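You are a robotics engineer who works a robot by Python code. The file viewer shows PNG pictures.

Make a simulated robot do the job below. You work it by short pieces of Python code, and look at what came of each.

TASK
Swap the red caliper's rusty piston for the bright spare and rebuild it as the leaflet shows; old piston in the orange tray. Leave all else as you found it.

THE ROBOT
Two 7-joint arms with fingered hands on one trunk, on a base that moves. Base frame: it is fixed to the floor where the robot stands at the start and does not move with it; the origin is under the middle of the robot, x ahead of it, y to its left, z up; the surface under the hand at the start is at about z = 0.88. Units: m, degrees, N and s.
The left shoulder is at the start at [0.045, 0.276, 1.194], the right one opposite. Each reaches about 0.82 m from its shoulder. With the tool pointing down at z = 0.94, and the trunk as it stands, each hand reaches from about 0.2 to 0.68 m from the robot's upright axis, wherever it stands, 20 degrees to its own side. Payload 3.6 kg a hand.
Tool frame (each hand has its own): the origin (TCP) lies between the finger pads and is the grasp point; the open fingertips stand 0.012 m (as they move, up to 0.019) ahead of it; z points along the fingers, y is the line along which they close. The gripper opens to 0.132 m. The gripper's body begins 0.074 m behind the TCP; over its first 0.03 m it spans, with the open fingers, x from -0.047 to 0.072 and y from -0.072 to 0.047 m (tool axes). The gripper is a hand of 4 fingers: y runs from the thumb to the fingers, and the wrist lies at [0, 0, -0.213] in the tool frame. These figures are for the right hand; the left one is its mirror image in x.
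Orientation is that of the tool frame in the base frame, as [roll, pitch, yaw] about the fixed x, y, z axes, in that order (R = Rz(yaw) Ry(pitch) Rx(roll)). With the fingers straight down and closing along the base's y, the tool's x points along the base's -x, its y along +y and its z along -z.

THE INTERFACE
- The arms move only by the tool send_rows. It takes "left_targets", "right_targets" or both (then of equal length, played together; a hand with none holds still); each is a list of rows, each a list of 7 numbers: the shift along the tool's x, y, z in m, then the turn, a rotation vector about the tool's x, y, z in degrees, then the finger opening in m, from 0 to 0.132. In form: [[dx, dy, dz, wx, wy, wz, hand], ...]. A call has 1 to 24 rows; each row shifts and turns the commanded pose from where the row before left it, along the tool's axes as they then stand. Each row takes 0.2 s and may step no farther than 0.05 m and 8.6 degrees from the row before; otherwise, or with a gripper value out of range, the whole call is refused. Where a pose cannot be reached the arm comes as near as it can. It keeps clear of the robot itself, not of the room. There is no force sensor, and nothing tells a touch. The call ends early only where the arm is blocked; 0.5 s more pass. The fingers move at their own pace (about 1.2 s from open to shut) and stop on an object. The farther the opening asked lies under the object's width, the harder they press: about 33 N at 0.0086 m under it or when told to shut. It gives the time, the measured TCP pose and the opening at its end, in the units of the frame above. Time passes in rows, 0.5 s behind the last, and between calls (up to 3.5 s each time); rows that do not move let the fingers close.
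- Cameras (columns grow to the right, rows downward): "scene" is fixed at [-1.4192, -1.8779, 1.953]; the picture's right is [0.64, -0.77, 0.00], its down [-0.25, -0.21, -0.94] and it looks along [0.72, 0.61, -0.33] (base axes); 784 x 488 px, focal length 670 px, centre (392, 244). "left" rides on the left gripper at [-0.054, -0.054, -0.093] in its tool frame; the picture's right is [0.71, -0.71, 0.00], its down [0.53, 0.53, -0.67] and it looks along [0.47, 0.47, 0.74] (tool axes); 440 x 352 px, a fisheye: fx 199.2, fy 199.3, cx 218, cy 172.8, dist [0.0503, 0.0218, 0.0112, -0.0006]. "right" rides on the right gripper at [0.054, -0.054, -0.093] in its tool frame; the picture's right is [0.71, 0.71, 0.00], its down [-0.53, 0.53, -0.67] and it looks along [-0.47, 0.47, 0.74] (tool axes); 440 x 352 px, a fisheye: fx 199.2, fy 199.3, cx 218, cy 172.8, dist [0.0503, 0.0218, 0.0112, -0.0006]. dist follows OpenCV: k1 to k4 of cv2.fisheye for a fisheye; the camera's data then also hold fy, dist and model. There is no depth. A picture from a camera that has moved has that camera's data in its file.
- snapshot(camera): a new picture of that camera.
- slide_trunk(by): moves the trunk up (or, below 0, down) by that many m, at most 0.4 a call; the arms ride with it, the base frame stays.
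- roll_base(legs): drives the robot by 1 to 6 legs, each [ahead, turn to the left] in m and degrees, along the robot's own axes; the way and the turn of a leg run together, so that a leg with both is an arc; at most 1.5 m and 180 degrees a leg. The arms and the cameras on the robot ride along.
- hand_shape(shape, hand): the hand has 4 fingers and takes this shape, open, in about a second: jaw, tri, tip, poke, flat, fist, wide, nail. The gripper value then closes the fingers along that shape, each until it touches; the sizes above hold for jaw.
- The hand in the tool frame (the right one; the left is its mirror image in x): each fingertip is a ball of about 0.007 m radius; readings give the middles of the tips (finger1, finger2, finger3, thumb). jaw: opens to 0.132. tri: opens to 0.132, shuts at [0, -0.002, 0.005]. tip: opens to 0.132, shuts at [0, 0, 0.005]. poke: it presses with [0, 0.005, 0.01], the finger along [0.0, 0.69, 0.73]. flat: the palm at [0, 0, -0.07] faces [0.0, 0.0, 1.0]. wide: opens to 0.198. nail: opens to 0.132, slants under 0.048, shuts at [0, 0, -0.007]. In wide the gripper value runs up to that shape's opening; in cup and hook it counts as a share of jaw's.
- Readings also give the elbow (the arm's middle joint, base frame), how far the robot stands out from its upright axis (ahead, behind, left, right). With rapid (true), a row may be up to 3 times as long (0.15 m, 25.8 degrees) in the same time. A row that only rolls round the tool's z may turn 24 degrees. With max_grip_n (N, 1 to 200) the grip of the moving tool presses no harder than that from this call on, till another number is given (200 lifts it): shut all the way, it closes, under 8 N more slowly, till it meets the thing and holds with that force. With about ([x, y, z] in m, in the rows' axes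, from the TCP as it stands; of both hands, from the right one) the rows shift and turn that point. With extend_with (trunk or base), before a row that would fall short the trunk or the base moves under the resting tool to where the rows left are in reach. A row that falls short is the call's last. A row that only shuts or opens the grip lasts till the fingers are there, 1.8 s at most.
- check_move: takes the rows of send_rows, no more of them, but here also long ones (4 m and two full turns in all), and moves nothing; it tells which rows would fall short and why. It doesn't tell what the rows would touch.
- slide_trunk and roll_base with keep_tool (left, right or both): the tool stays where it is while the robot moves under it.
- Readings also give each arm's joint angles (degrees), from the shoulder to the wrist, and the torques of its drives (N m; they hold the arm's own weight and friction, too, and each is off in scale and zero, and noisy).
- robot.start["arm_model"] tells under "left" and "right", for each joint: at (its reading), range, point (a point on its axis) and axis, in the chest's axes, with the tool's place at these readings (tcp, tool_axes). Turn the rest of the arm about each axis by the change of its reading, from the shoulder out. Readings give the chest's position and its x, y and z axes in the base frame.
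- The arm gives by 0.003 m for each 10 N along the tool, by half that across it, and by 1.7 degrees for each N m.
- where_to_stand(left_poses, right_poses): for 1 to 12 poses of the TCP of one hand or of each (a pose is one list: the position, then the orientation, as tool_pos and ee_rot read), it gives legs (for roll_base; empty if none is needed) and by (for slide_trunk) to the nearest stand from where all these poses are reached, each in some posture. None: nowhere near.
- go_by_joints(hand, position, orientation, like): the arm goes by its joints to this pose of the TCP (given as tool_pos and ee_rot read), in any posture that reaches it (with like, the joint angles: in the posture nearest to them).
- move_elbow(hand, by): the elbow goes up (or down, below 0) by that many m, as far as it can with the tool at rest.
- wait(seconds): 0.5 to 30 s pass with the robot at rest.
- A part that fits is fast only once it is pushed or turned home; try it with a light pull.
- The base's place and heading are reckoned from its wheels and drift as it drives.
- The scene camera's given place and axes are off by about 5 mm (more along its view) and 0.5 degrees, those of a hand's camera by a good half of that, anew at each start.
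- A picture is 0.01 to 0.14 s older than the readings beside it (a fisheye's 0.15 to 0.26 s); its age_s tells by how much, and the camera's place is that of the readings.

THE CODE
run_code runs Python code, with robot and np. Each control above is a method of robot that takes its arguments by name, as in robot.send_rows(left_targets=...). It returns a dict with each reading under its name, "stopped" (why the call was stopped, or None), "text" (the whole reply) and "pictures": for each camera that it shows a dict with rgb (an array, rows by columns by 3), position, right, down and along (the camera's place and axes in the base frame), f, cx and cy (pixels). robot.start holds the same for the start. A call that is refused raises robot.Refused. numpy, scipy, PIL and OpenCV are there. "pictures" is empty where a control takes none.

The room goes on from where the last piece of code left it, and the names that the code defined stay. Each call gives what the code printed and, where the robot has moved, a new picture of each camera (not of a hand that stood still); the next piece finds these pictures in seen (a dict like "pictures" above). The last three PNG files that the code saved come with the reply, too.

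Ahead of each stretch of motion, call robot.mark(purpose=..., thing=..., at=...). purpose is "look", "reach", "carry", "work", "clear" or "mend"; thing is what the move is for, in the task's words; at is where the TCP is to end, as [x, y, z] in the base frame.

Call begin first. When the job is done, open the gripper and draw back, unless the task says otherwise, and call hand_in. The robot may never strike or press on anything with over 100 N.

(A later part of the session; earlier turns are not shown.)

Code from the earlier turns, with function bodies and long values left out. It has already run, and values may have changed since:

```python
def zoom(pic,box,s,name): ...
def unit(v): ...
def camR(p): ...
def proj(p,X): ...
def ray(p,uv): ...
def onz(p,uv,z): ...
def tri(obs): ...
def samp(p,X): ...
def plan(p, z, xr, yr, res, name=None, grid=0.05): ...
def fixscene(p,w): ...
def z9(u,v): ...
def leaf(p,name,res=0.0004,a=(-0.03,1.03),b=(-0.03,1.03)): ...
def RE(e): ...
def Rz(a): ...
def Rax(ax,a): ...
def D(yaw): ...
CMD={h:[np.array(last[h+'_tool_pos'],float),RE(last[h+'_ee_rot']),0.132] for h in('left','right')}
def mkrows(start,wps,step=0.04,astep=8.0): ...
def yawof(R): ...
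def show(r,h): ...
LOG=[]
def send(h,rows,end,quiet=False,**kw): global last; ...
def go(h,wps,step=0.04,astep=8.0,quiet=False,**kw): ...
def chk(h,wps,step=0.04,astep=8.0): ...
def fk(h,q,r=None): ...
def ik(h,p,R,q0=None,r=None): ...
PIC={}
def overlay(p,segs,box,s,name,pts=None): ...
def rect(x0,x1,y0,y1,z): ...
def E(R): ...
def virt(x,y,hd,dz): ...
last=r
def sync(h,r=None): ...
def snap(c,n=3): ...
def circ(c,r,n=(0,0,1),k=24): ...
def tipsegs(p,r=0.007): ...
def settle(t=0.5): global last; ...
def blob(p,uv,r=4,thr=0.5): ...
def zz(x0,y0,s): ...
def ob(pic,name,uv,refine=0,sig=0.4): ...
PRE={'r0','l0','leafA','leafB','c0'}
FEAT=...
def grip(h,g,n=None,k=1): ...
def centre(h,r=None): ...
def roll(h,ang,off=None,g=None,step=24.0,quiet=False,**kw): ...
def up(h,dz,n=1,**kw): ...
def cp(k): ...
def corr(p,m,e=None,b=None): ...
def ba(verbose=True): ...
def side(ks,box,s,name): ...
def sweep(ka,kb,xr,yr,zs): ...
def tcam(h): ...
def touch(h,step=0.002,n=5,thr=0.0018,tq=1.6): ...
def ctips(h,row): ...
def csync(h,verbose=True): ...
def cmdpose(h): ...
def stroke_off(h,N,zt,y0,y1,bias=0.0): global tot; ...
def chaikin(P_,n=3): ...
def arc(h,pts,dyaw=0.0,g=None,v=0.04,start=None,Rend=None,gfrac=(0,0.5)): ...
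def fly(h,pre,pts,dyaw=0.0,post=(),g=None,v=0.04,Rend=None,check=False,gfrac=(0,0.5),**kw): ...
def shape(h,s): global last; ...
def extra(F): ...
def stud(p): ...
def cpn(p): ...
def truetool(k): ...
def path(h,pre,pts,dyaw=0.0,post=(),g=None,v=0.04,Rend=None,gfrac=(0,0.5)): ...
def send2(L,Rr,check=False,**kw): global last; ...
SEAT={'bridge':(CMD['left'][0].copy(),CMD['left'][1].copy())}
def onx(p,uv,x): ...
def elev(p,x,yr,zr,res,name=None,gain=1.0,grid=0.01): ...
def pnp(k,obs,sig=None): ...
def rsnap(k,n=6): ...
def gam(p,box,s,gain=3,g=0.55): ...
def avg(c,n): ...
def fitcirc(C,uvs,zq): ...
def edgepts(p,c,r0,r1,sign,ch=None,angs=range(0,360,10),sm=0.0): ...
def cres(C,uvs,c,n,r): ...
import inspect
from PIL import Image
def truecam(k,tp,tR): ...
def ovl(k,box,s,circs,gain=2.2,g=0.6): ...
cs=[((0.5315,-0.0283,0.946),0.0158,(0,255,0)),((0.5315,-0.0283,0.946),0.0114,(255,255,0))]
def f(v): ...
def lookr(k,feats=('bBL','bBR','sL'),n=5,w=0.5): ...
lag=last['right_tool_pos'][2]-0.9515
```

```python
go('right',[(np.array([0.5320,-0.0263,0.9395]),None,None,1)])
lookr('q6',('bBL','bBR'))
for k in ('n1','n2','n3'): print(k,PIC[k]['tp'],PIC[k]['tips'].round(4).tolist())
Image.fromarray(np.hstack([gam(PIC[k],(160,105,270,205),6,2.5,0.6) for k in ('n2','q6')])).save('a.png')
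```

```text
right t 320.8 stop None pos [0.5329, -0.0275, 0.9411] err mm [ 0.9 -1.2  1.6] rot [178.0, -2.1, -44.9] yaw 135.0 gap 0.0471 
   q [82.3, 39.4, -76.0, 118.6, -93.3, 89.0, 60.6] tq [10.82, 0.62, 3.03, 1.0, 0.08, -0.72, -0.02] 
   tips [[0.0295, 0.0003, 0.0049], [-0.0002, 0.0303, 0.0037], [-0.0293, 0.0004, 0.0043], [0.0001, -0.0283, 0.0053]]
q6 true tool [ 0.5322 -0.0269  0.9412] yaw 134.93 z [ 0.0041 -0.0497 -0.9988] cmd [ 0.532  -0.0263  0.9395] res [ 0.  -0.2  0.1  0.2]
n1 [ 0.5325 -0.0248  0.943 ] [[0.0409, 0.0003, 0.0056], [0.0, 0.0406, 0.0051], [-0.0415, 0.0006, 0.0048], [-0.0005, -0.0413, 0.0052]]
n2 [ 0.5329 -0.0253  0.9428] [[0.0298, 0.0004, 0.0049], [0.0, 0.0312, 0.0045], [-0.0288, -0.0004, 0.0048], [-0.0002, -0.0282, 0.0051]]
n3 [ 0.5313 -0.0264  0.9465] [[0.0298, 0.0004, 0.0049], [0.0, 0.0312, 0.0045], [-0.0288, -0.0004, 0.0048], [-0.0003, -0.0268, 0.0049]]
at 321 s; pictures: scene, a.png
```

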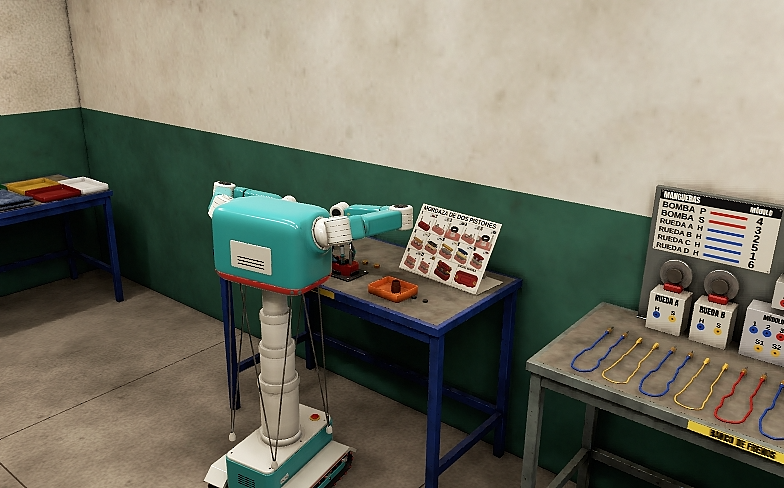

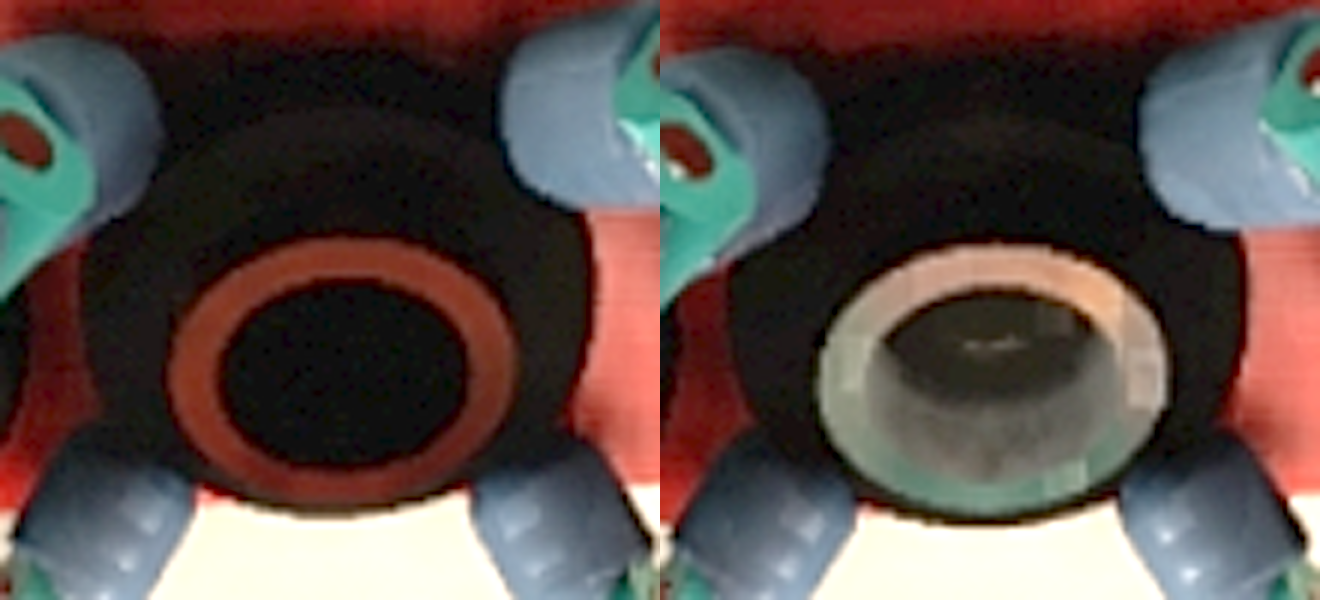

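```python
for i,r in enumerate(LOG):
    p=np.array(r['right_tool_pos'])
    if abs(p[0]-0.532)<0.005 and abs(p[1]+0.027)<0.005 and p[2]<1.01 and r['t']<290:
        print(i,r['t'],p,r['right_finger_gap'],r['right_joint torques'])
```

```text
147 247.9 [ 0.5308 -0.0268  0.9902] 0.0674 [13.53, 2.56, 4.19, 0.27, -0.02, 0.06, 0.0]
148 249.4 [ 0.5319 -0.0261  0.9434] 0.0674 [13.13, 1.79, 3.88, 0.73, -0.06, -0.03, 0.0]
149 250.1 [ 0.533  -0.0263  0.943 ] 0.0674 [12.69, 2.0, 3.75, -0.07, -0.05, 0.03, -0.03]
150 250.6 [ 0.5325 -0.0248  0.943 ] 0.0674 [11.82, 2.57, 3.12, 0.51, -0.08, 0.09, -0.01]
151 251.1 [ 0.5327 -0.0252  0.9432] 0.0675 [13.85, 1.88, 3.6, 0.84, -0.03, 0.19, -0.05]
152 252.6 [ 0.5329 -0.0253  0.9428] 0.0439 [13.4, 2.0, 4.25, 0.36, -0.07, 0.0, -0.07]
153 253.6 [ 0.5313 -0.0264  0.9465] 0.0441 [13.21, 1.82, 4.63, 0.5, 0.08, 0.09, 0.01]
154 255.0 [ 0.5306 -0.0247  0.9892] 0.0441 [13.36, 1.83, 4.47, 0.06, 0.02, 0.09, -0.1]
162 266.6 [ 0.5324 -0.0253  0.9745] 0.0541 [13.43, 2.59, 4.52, 0.55, -0.06, 0.03, -0.06]
163 267.9 [ 0.5309 -0.0266  0.9446] 0.0541 [14.24, 2.56, 4.06, 1.16, -0.02, 0.07, -0.07]
164 270.2 [ 0.5311 -0.0265  0.9443] 0.0266 [14.52, 1.9, 4.92, 0.82, 0.29, 0.16, 0.0]
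165 271.2 [ 0.5317 -0.0274  0.9507] 0.0266 [13.58, 2.04, 5.51, 0.58, 0.11, 0.17, -0.07]
166 273.6 [ 0.5312 -0.0266  1.0053] 0.0266 [13.34, 2.17, 4.81, 0.38, -0.14, 0.01, -0.05]
at 321 s; pictures: none, as the robot has not moved
```

```python
go('right',[(np.array([0.5320,-0.0263,0.9375]),None,None,1)])
robot.mark(purpose="clear", thing="black ring", at=[0.745,-0.05,1.035])
go('right',[(np.array([0.5320,-0.0263,0.9432]),None,0.060,1),(None,None,0.060,2),(np.array([0.5320,-0.026,0.96]),None,0.062,1),(np.array([0.5320,-0.0255,0.995]),None,0.064,1)])
lookr('q7')
zoom(PIC['q7'],(90,60,330,200),5,'a.png')
```

```text
right t 322.0 stop None pos [0.5329, -0.0275, 0.9409] err mm [ 0.9 -1.2  3.4] rot [178.2, -2.0, -44.9] yaw 135.0 gap 0.0473 
   q [82.1, 39.6, -75.9, 118.7, -93.4, 88.8, 60.5] tq [10.43, 1.75, 2.14, 0.45, -0.11, -0.21, -0.03] 
   tips [[0.0295, 0.0003, 0.0049], [-0.0002, 0.0303, 0.0037], [-0.0293, 0.0004, 0.0043], [0.0001, -0.0283, 0.0053]]
right t 323.5 stop None pos [0.5326, -0.0278, 0.9949] err mm [ 0.6 -2.3 -0.1] rot [177.9, -2.1, -44.9] yaw 135.0 gap 0.0643 
   q [87.1, 41.2, -71.0, 118.8, -85.6, 92.7, 60.3] tq [12.89, 2.52, 4.39, 0.39, -0.03, 0.06, -0.05] 
   tips [[0.0376, -0.0002, 0.0048], [-0.0006, 0.0383, 0.0052], [-0.038, 0.0006, 0.0052], [-0.0006, -0.0381, 0.0052]]
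q7 true tool [ 0.5324 -0.0278  0.9937] yaw 135.02 z [ 0.0012 -0.0524 -0.9986] cmd [ 0.532  -0.0255  0.995 ] res [-1.6  0.3  0.9  0.4  0.7 -0.5]
at 324 s; pictures: scene, right, a.png
```

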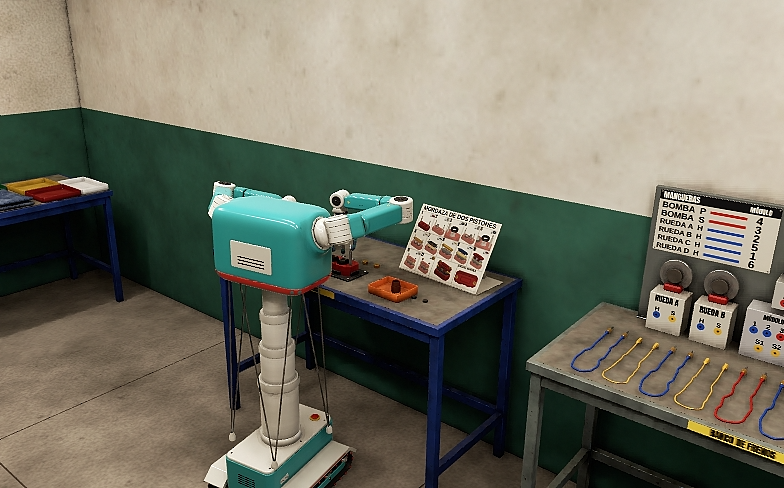

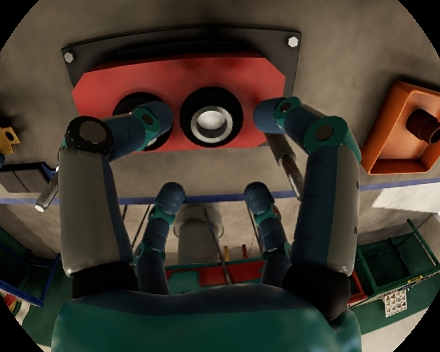

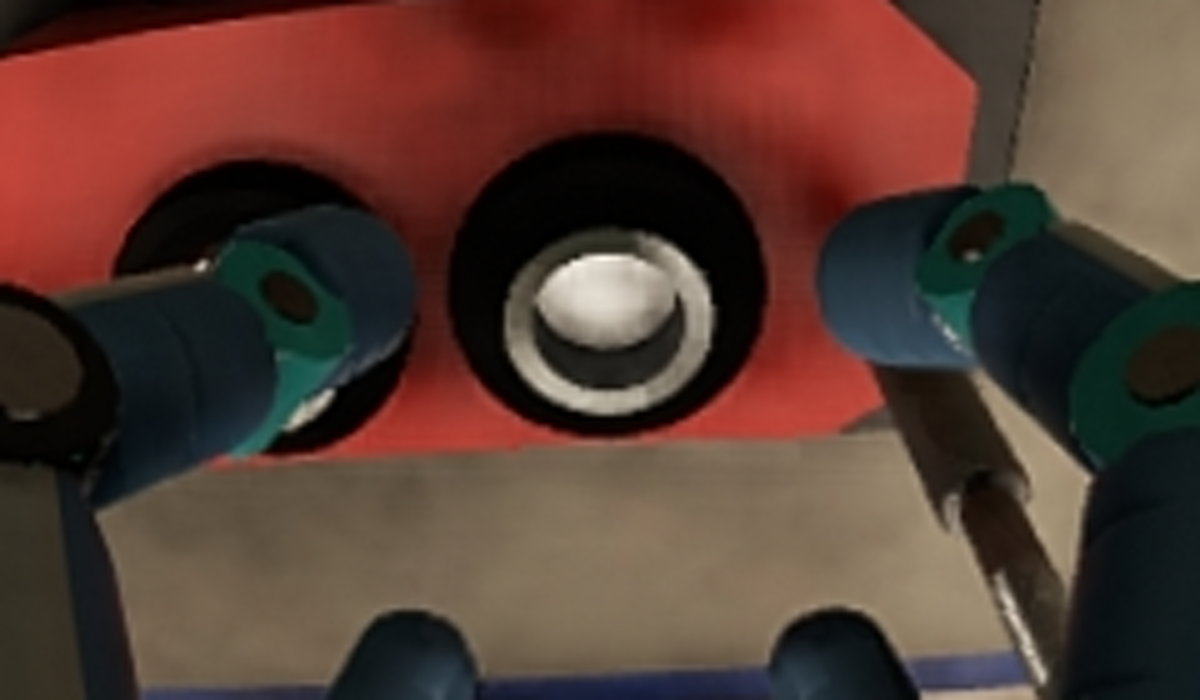

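```python
print(SEAT['shim'][0], yawof(SEAT['shim'][1]), yawof(CMD['left'][1]))
robot.mark(purpose="carry", thing="brass shim", at=[0.5309,0.0006,0.955])
Rr=path('right',[(np.array([0.533,-0.025,1.025]),None,0.07,1)],[(0.55,-0.025,1.06),(0.68,-0.04,1.06),(0.745,-0.05,1.035)],-10,g=0.132,Rend=D(125),v=0.045,gfrac=(0.3,0.9))
L=path('left',[(np.array([0.522,0.30,0.925]),None,None,1)],[(0.522,0.30,1.03),(0.526,0.2,1.07),(0.5309,0.02,1.065),(0.5309,0.0006,1.05)],0,post=[(np.array([0.5309,0.0006,1.037]),None,None,1)],Rend=SEAT['shim'][1],v=0.03)
print(len(L[0]),len(Rr[0]))
send2(L,Rr,check=True)
```

```text
[5.309e-01 6.000e-04 9.550e-01] -44.80000000000002 -44.80000000000002
20 8
20 every row is in reach
left fingertips at the last pose, as now bent (base frame): [[0.558, -0.025, 1.032], [0.558, 0.027, 1.032], [0.503, 0.03, 1.032], [0.504, -0.028, 1.032]]
right fingertips at the last pose, as now bent (base frame): [[0.767, -0.082, 1.03], [0.714, -0.072, 1.03], [0.723, -0.019, 1.03], [0.776, -0.029, 1.03]]
at 324 s; pictures: scene
```

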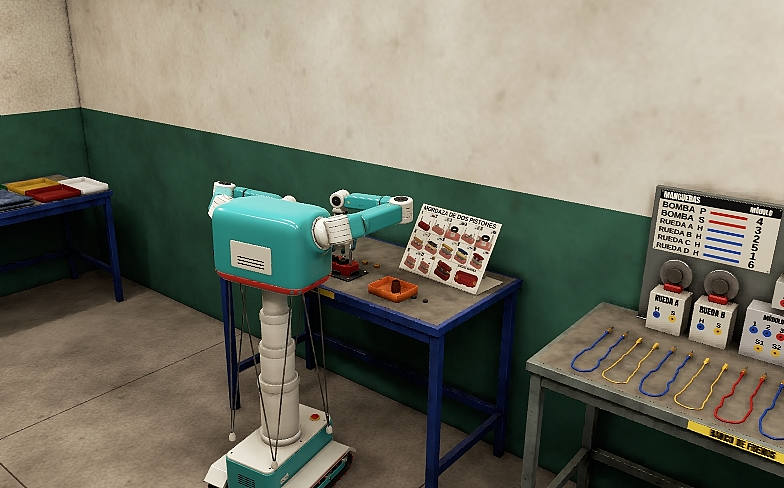

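```python
send2(L,Rr)
settle(0.5)
PIC['r0']=snap('left',4); PIC['r0r']=snap('right',4)
zoom(PIC['r0'],(0,0,440,352),2.5,'a.png')
zoom(PIC['r0r'],(110,110,330,286),5,'b.png')
```

```text
left t 328.4 stop None pos [0.5311, 0.0017, 1.0389] err mm [0.2 1.1 1.9] rot [-179.9, -0.1, 135.4] yaw -44.6 gap 0.0654 
   q [100.2, 15.1, -70.9, 90.8, -81.9, 91.4, -48.9] tq [11.39, 3.74, 4.97, -2.45, -0.24, 0.22, -0.06] 
   tips [[-0.0366, -0.0003, 0.0049], [0.0004, 0.0368, 0.006], [0.0399, 0.0001, 0.0045], [0.0004, -0.0399, 0.0049]]
right t 328.4 stop None pos [0.7447, -0.0502, 1.0346] err mm [-0.3 -0.2 -0.4] rot [180.0, 0.0, -55.0] yaw 125.0 gap 0.1312 
   q [89.4, 39.2, -69.5, 71.8, -86.7, 95.1, 26.1] tq [17.19, 3.6, 4.43, 0.0, 0.02, -0.02, -0.04] 
   tips [[0.0732, -0.0003, 0.0055], [0.0003, 0.0731, 0.0048], [-0.0733, 0.0, 0.0056], [0.0, -0.0726, 0.0049]]
at 329 s; pictures: scene, right, left, a.png, b.png
```

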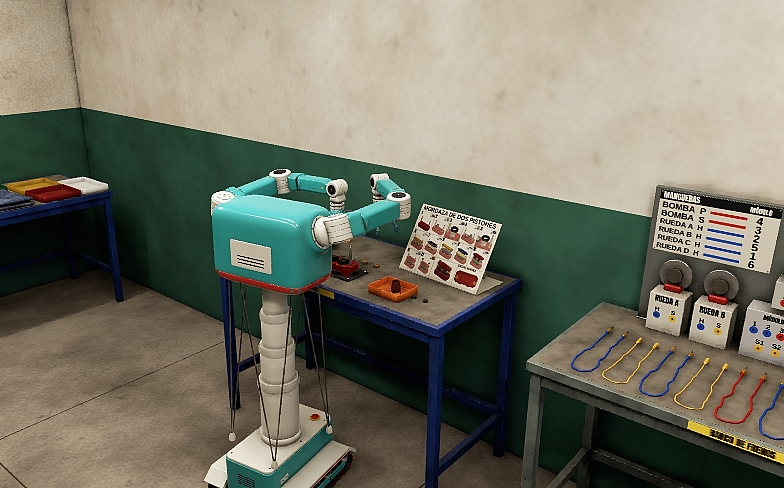

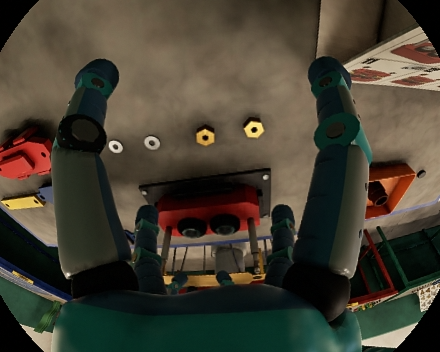

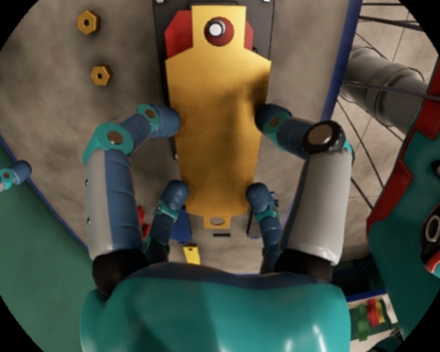

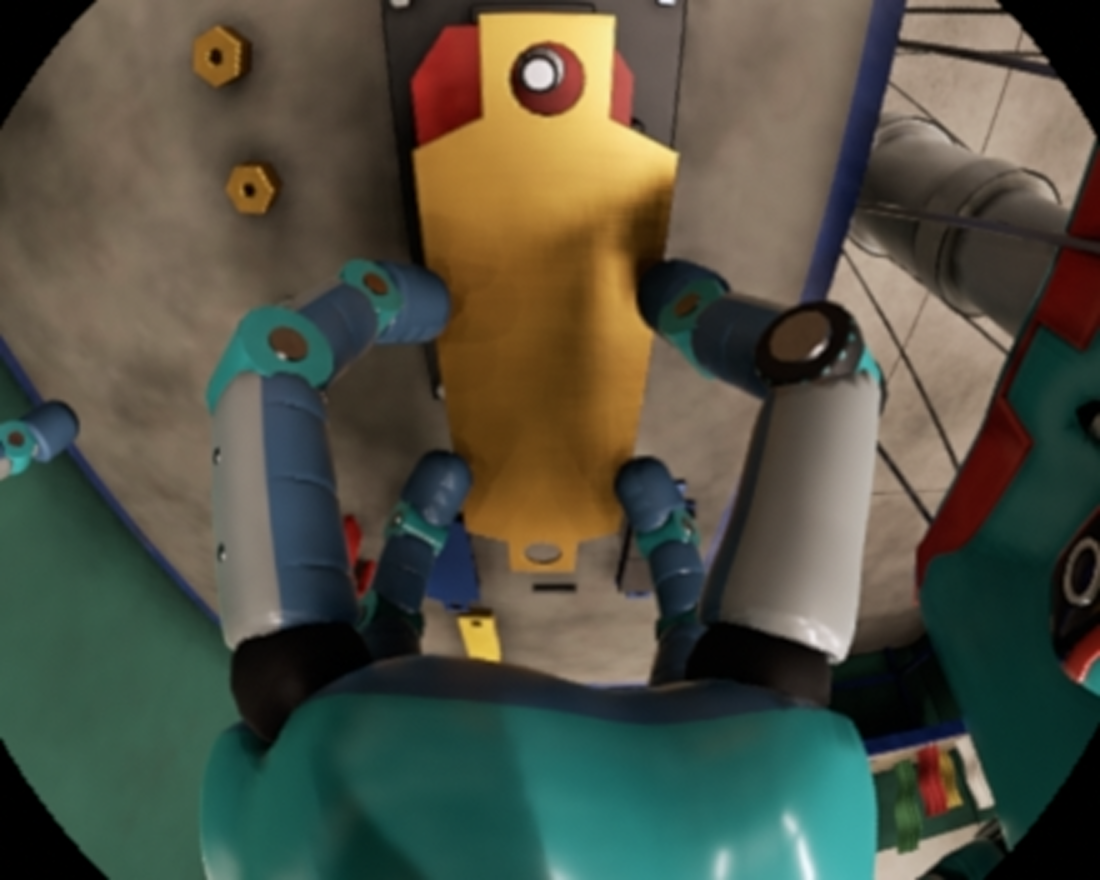

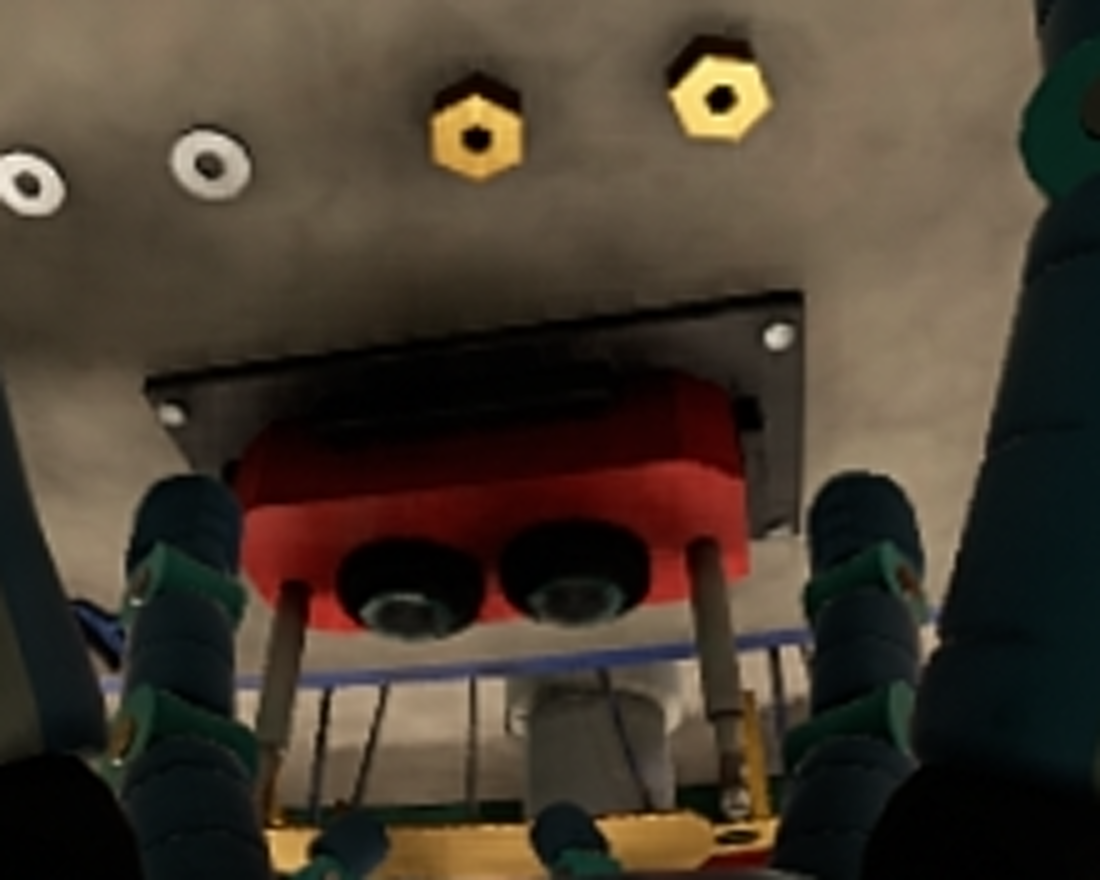

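```python
k='r0';P=PIC[k];C=cp(k)
Image.fromarray(np.hstack([gam(P,(195,8,245,58),14,1,1),gam(P,(192,196,242,246),14,1.6,0.8)])).save('a.png')
for f in ('sR','sL','bFR','bBR','bFL','bBL'): print(f,np.round(proj(C,FEAT[f]),1))
print(blob(P,(215.3,29.2),8,0.75))
for kk in ('m2','m3','m4','m5'): print(kk,PIC[kk]['tp'])
```

```text
sR [220.1  27.1]
sL [218.6 212.6]
bFR [267.9  -4.2]
bBR [161.5  -4.4]
bFL [251.2 155.6]
bBL [179.  155.3]
(np.float64(215.55), np.float64(29.36))
m2 [5.319e-01 2.000e-04 9.553e-01]
m3 [0.5321 0.0014 0.9625]
m4 [5.3150e-01 5.0000e-04 1.0021e+00]
m5 [ 5.3080e-01 -7.0000e-04  1.0475e+00]
at 329 s; pictures: a.png
```

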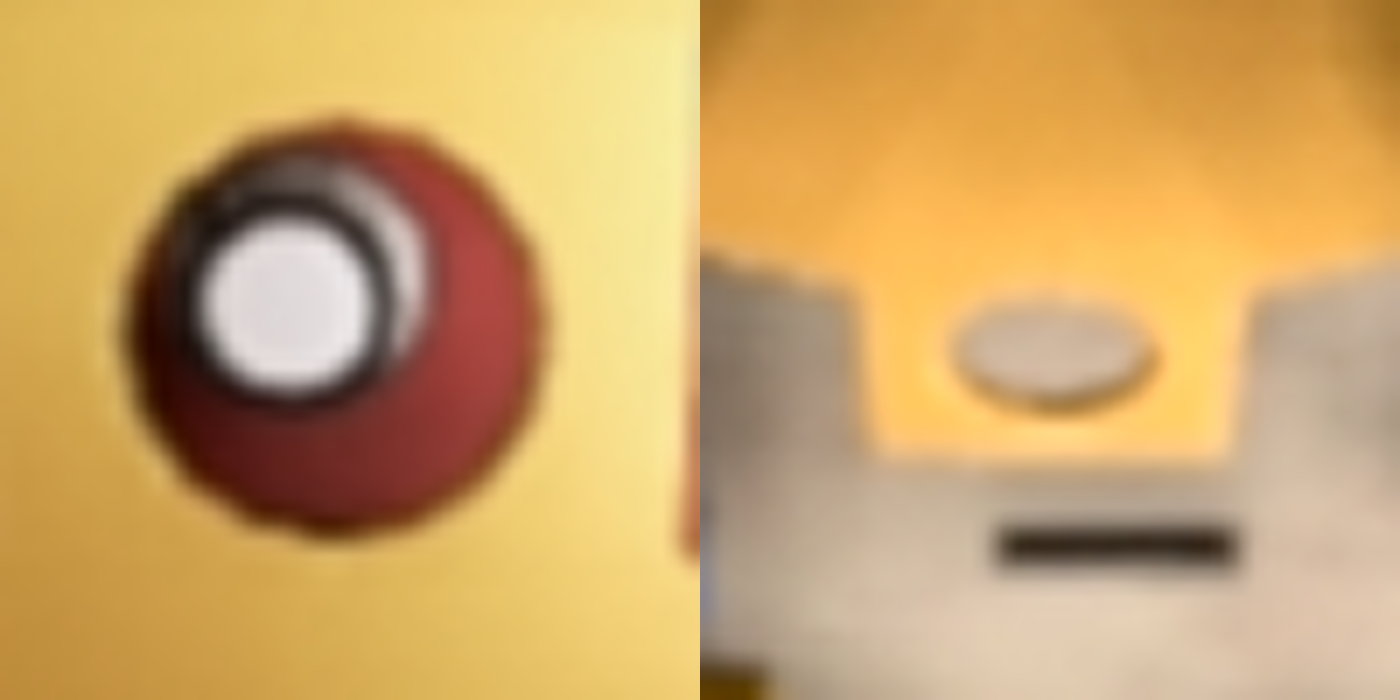

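```python
print(FEAT['N1'],FEAT['N2'],FEAT['sR'],FEAT['sL'])
def dblob(p,uv,r=4,thr=0.5):
    q=dict(p); q['rgb']=255-np.repeat(p['rgb'].max(2)[:,:,None],3,2); return blob(q,uv,r,thr)
obs=[('sR',blob(P,(215.3,29.2),8,0.75),0.3),('N1',dblob(P,(86.5,22.5),3),0.5),('N2',dblob(P,(99.8,76),3),0.5)]
print(obs,[np.round(proj(C,FEAT[f]),1) for f in ('N1','N2')])
pnp('r0',obs); C=cp('r0')
def holes(k,near,far,L=0.1449):
    C=cp(k)
    from scipy.optimize import brentq
    z=brentq(lambda z:np.linalg.norm(onz(C,near,z)-onz(C,far,z))-L,C['position'][2]-0.2,C['position'][2]-0.05)
    a,b=onz(C,near,z),onz(C,far,z)
    dR=FEAT['sR'][:2]-a[:2]; dL=FEAT['sL'][:2]-b[:2]
    print('plate z %.4f'%z,'near',a[:2].round(4),'far',b[:2].round(4),'need shift mm',((dR+dL)/2*1000).round(1),'near only',(dR*1000).round(1),'yaw %.2f'%np.degrees((dR[0]-dL[0])/L))
    return (dR+dL)/2,np.degrees((dR[0]-dL[0])/L),z
pts=edgepts(P,(218.5,31.2),11,19,1,ch=[0.3,0.7,0],angs=range(0,360,15))
pts=np.array(pts); A=np.c_[2*pts,np.ones(len(pts))]; s=np.linalg.lstsq(A,(pts**2).sum(1),rcond=None)[0]; near=s[:2]; print(near,np.sqrt(s[2]+s[0]**2+s[1]**2))
far=(192+(1056-700)/14-0.5,196+355/14-0.5)
holes('r0',near,far)
print(fitcirc(C,pts,1.031))
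```

```text
[ 0.6796307  -0.09091334  0.89427599] [ 0.67882147 -0.0257142   0.89455278] [ 0.53143608 -0.07200673  1.02344687] [0.53058559 0.07294391 1.02340031]
[('sR', (np.float64(215.55), np.float64(29.36)), 0.3), ('N1', (np.float64(86.03), np.float64(22.3)), 0.5), ('N2', (np.float64(99.38), np.float64(75.68)), 0.5)] [array([88. , 20.1]), array([100.7,  73.5])]
r0 true tool [0.5336 0.002  1.0373] yaw -44.43 z [-0.002 -0.001 -1.   ] cmd [5.309e-01 6.000e-04 1.037e+00] res [ 0.1 -0.   0.4  0.1 -0.2 -0.4]
[218.58262952  31.19250613] 14.963145113994997
plate z 1.0309 near [ 0.5315 -0.071 ] far [0.5316 0.0739] need shift mm [-0.6 -1. ] near only [-0.1 -1. ] yaw 0.38
(array([ 0.5315, -0.0709]), 0.0069)
at 329 s; pictures: none, as the robot has not moved
```

```python
print(C['position'],onz(C,(215.55,29.36),1.0234),onz(C,(218.58,31.19),1.0309),onz(C,(215.55,29.36),1.0309),proj(C,FEAT['sR']),proj(C,np.array([0.5314,-0.072,0.993])),proj(C,np.array([0.5314,-0.072,0.93])))
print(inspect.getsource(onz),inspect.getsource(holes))
```

```text
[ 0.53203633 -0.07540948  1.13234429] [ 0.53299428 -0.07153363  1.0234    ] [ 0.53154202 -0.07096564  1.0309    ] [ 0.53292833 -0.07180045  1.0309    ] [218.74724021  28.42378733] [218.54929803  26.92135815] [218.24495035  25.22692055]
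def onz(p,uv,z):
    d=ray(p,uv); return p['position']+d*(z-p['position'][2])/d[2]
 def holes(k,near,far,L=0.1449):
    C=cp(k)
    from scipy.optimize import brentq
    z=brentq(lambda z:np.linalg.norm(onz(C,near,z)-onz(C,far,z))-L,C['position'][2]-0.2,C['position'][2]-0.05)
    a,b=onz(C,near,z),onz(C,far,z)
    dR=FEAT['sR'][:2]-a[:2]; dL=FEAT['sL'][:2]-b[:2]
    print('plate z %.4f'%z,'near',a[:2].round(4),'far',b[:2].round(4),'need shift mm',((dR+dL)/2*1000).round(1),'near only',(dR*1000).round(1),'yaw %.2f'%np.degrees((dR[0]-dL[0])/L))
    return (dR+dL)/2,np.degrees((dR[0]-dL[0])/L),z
at 329 s; pictures: none, as the robot has not moved
```

```python
print(sorted(PRE))
PIC['S0']=PIC['r0']; PIC['S0r']=PIC['r0r']
pnp('S0',obs)
holes('S0',near,far)
```

```text
['c0', 'l0', 'leafA', 'leafB', 'r0']
S0 true tool [0.5323 0.0015 1.0371] yaw -44.65 z [-0.002 -0.001 -1.   ] cmd [5.309e-01 6.000e-04 1.037e+00] res [ 0.1 -0.   0.4  0.1 -0.2 -0.4]
plate z 1.0307 near [ 0.53   -0.0714] far [0.5307 0.0735] need shift mm [ 0.7 -0.6] near only [ 1.4 -0.6] yaw 0.60
at 329 s; pictures: none, as the robot has not moved
```

```python
go('left',[(np.array([0.5315,0.0002,1.028]),D(-44.3),None,1),(np.array([0.5315,0.0002,1.015]),None,None,1),(np.array([0.5315,0.0002,1.0035]),None,None,1)])
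settle(0.5)
PIC['S1']=P=snap('left',4); PIC['S1r']=snap('right',4)
Image.fromarray(np.hstack([gam(P,(195,8,245,58),14,1,1),gam(P,(192,196,242,246),14,1.6,0.8)])).save('a.png')
zoom(PIC['S1r'],(140,190,290,290),8,'b.png')
```

```text
left t 329.9 stop None pos [0.5324, 0.0006, 1.0038] err mm [0.9 0.4 0.3] rot [-179.9, 0.0, 136.0] yaw -44.0 gap 0.0654 
   q [97.3, 14.2, -73.8, 91.4, -85.0, 88.6, -48.1] tq [11.64, 2.95, 5.16, -2.02, -0.24, 0.25, -0.04] 
   tips [[-0.0366, -0.0003, 0.0049], [0.0004, 0.0368, 0.006], [0.0399, 0.0001, 0.0045], [0.0004, -0.0399, 0.0049]]
at 330 s; pictures: scene, left, a.png, b.png
```

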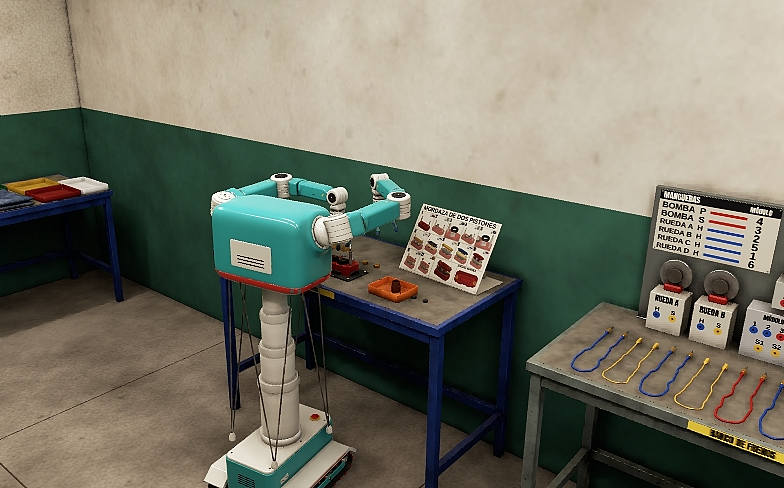

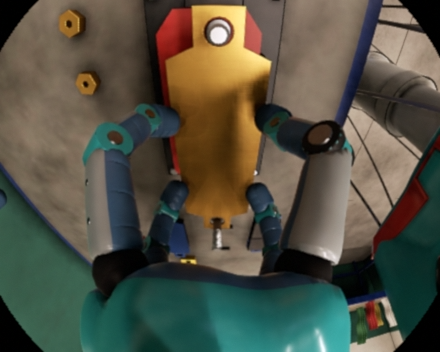

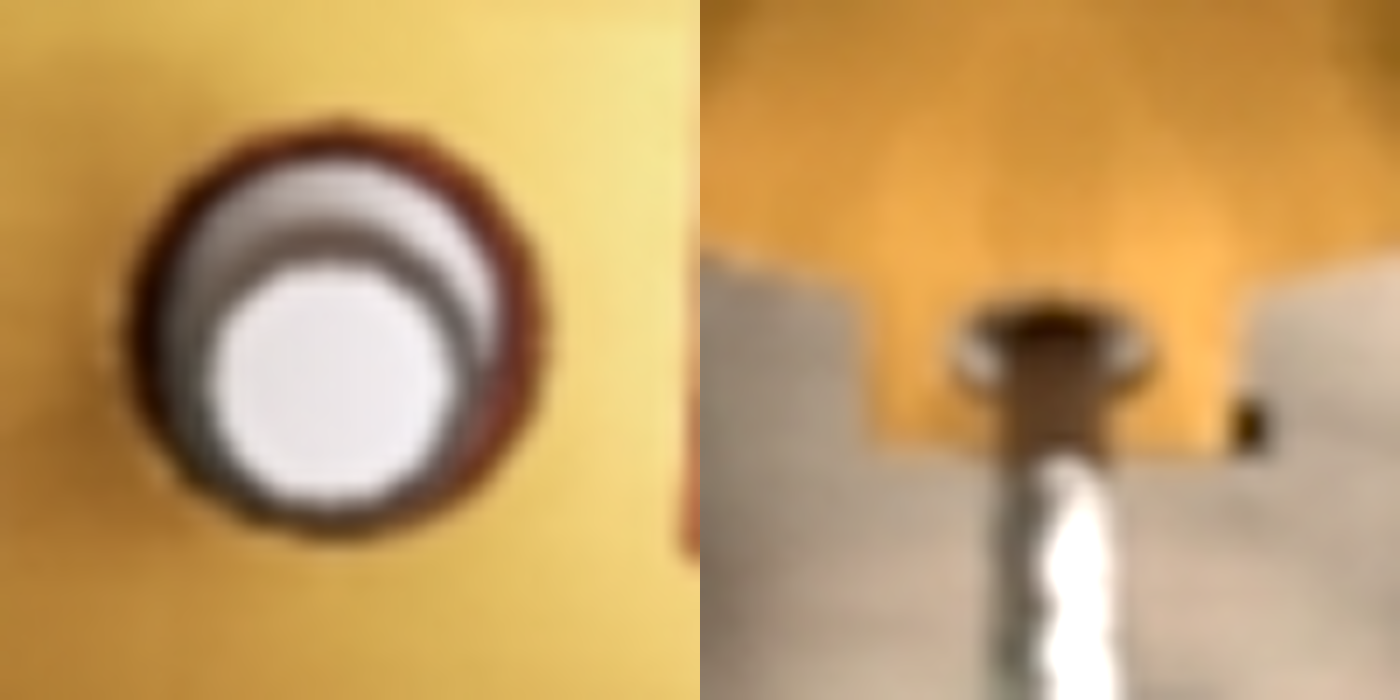

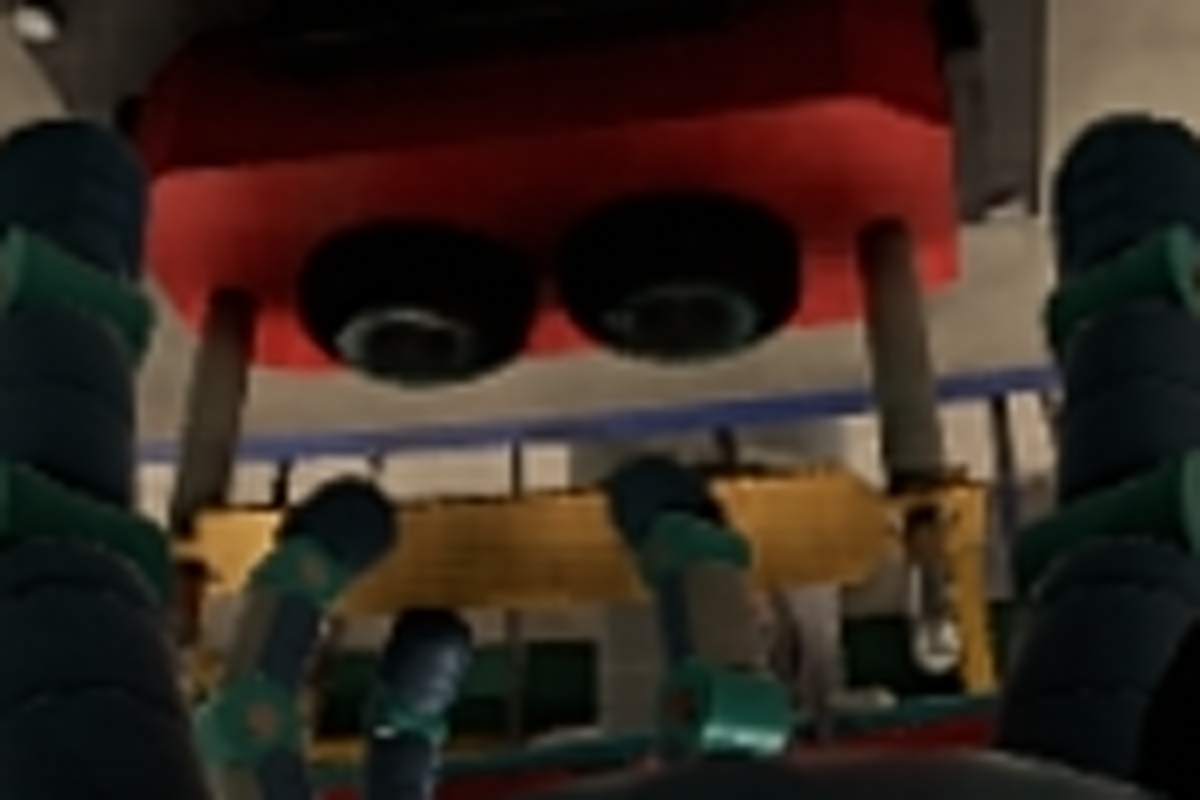

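```python
go('left',[(np.array([0.5315,0.0001,0.998]),None,None,1),(np.array([0.5315,0.0001,0.993]),None,None,1)])
settle(0.5)
PIC['S2']=P=snap('left',4); PIC['S2r']=snap('right',4)
Image.fromarray(np.hstack([gam(P,(195,8,245,58),14,1,1),gam(P,(192,196,242,246),14,1.6,0.8)])).save('a.png')
zoom(PIC['S2r'],(140,190,290,290),8,'b.png')
```

```text
left t 331.4 stop None pos [0.5327, 0.0014, 0.9941] err mm [1.2 1.3 1.1] rot [-179.9, 0.0, 136.0] yaw -44.0 gap 0.0654 
   q [96.4, 14.0, -74.7, 91.7, -86.0, 87.7, -47.9] tq [11.16, 2.78, 4.74, -2.18, -0.2, 0.55, -0.05] 
   tips [[-0.0366, -0.0003, 0.0049], [0.0004, 0.0368, 0.006], [0.0399, 0.0001, 0.0045], [0.0004, -0.0399, 0.0049]]
at 332 s; pictures: scene, left, a.png, b.png
```

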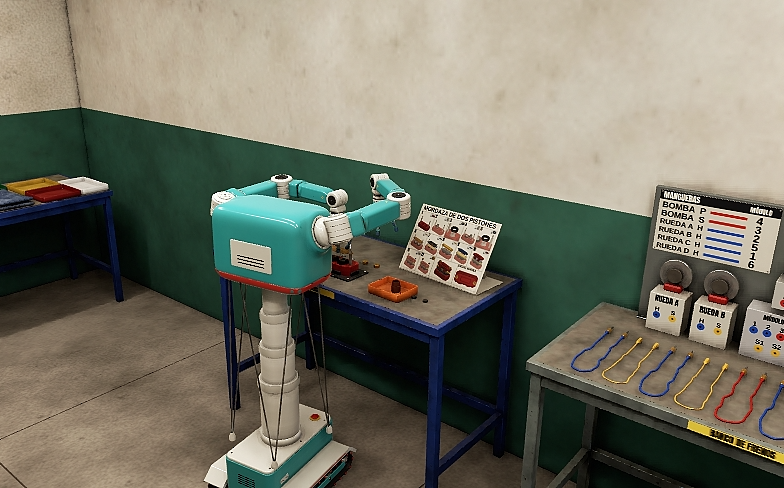

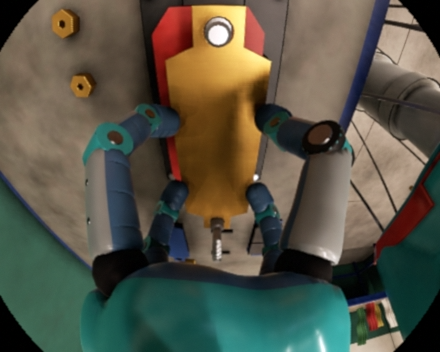

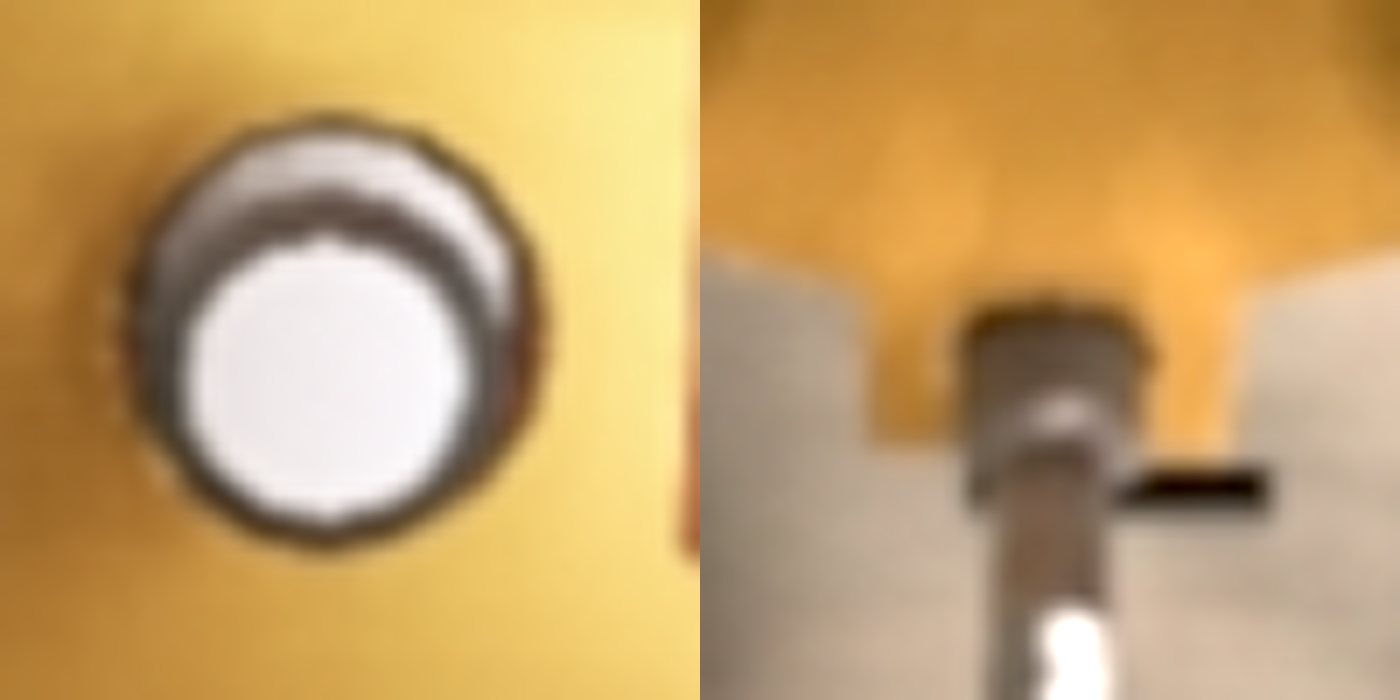

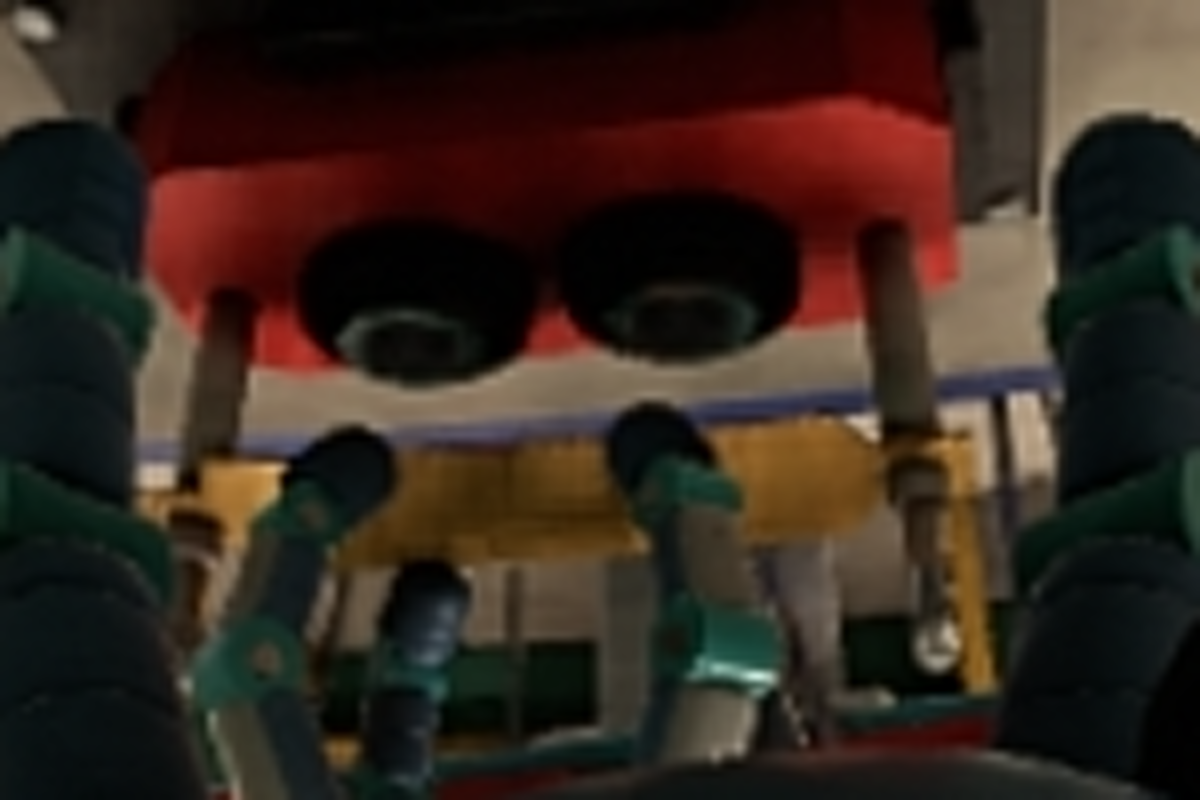

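```python
go('left',[(np.array([0.5315,-0.0001,0.982]),None,None,1),(np.array([0.5315,-0.0001,0.970]),None,None,1),(np.array([0.5315,-0.0001,0.960]),None,None,1),(np.array([0.5315,-0.0001,0.9535]),None,None,1)])
settle(0.5)
PIC['S3']=P=snap('left',4); PIC['S3r']=snap('right',4)
zoom(P,(100,0,340,290),3,'a.png')
Image.fromarray(np.vstack([gam(PIC[k],(140,200,290,270),8,2,0.7) for k in ('S3r','m2r')])).save('b.png')
```

```text
left t 333.0 stop None pos [0.5322, 0.0007, 0.9554] err mm [0.7 0.8 1.9] rot [-179.9, 0.0, 136.0] yaw -44.0 gap 0.0654 
   q [93.3, 12.5, -77.9, 91.2, -89.5, 84.8, -47.7] tq [11.16, 1.57, 3.96, -2.14, -0.17, 0.25, 0.01] 
   tips [[-0.0366, -0.0003, 0.0049], [0.0004, 0.0368, 0.006], [0.0399, 0.0001, 0.0045], [0.0004, -0.0399, 0.0049]]
at 334 s; pictures: scene, left, a.png, b.png
```

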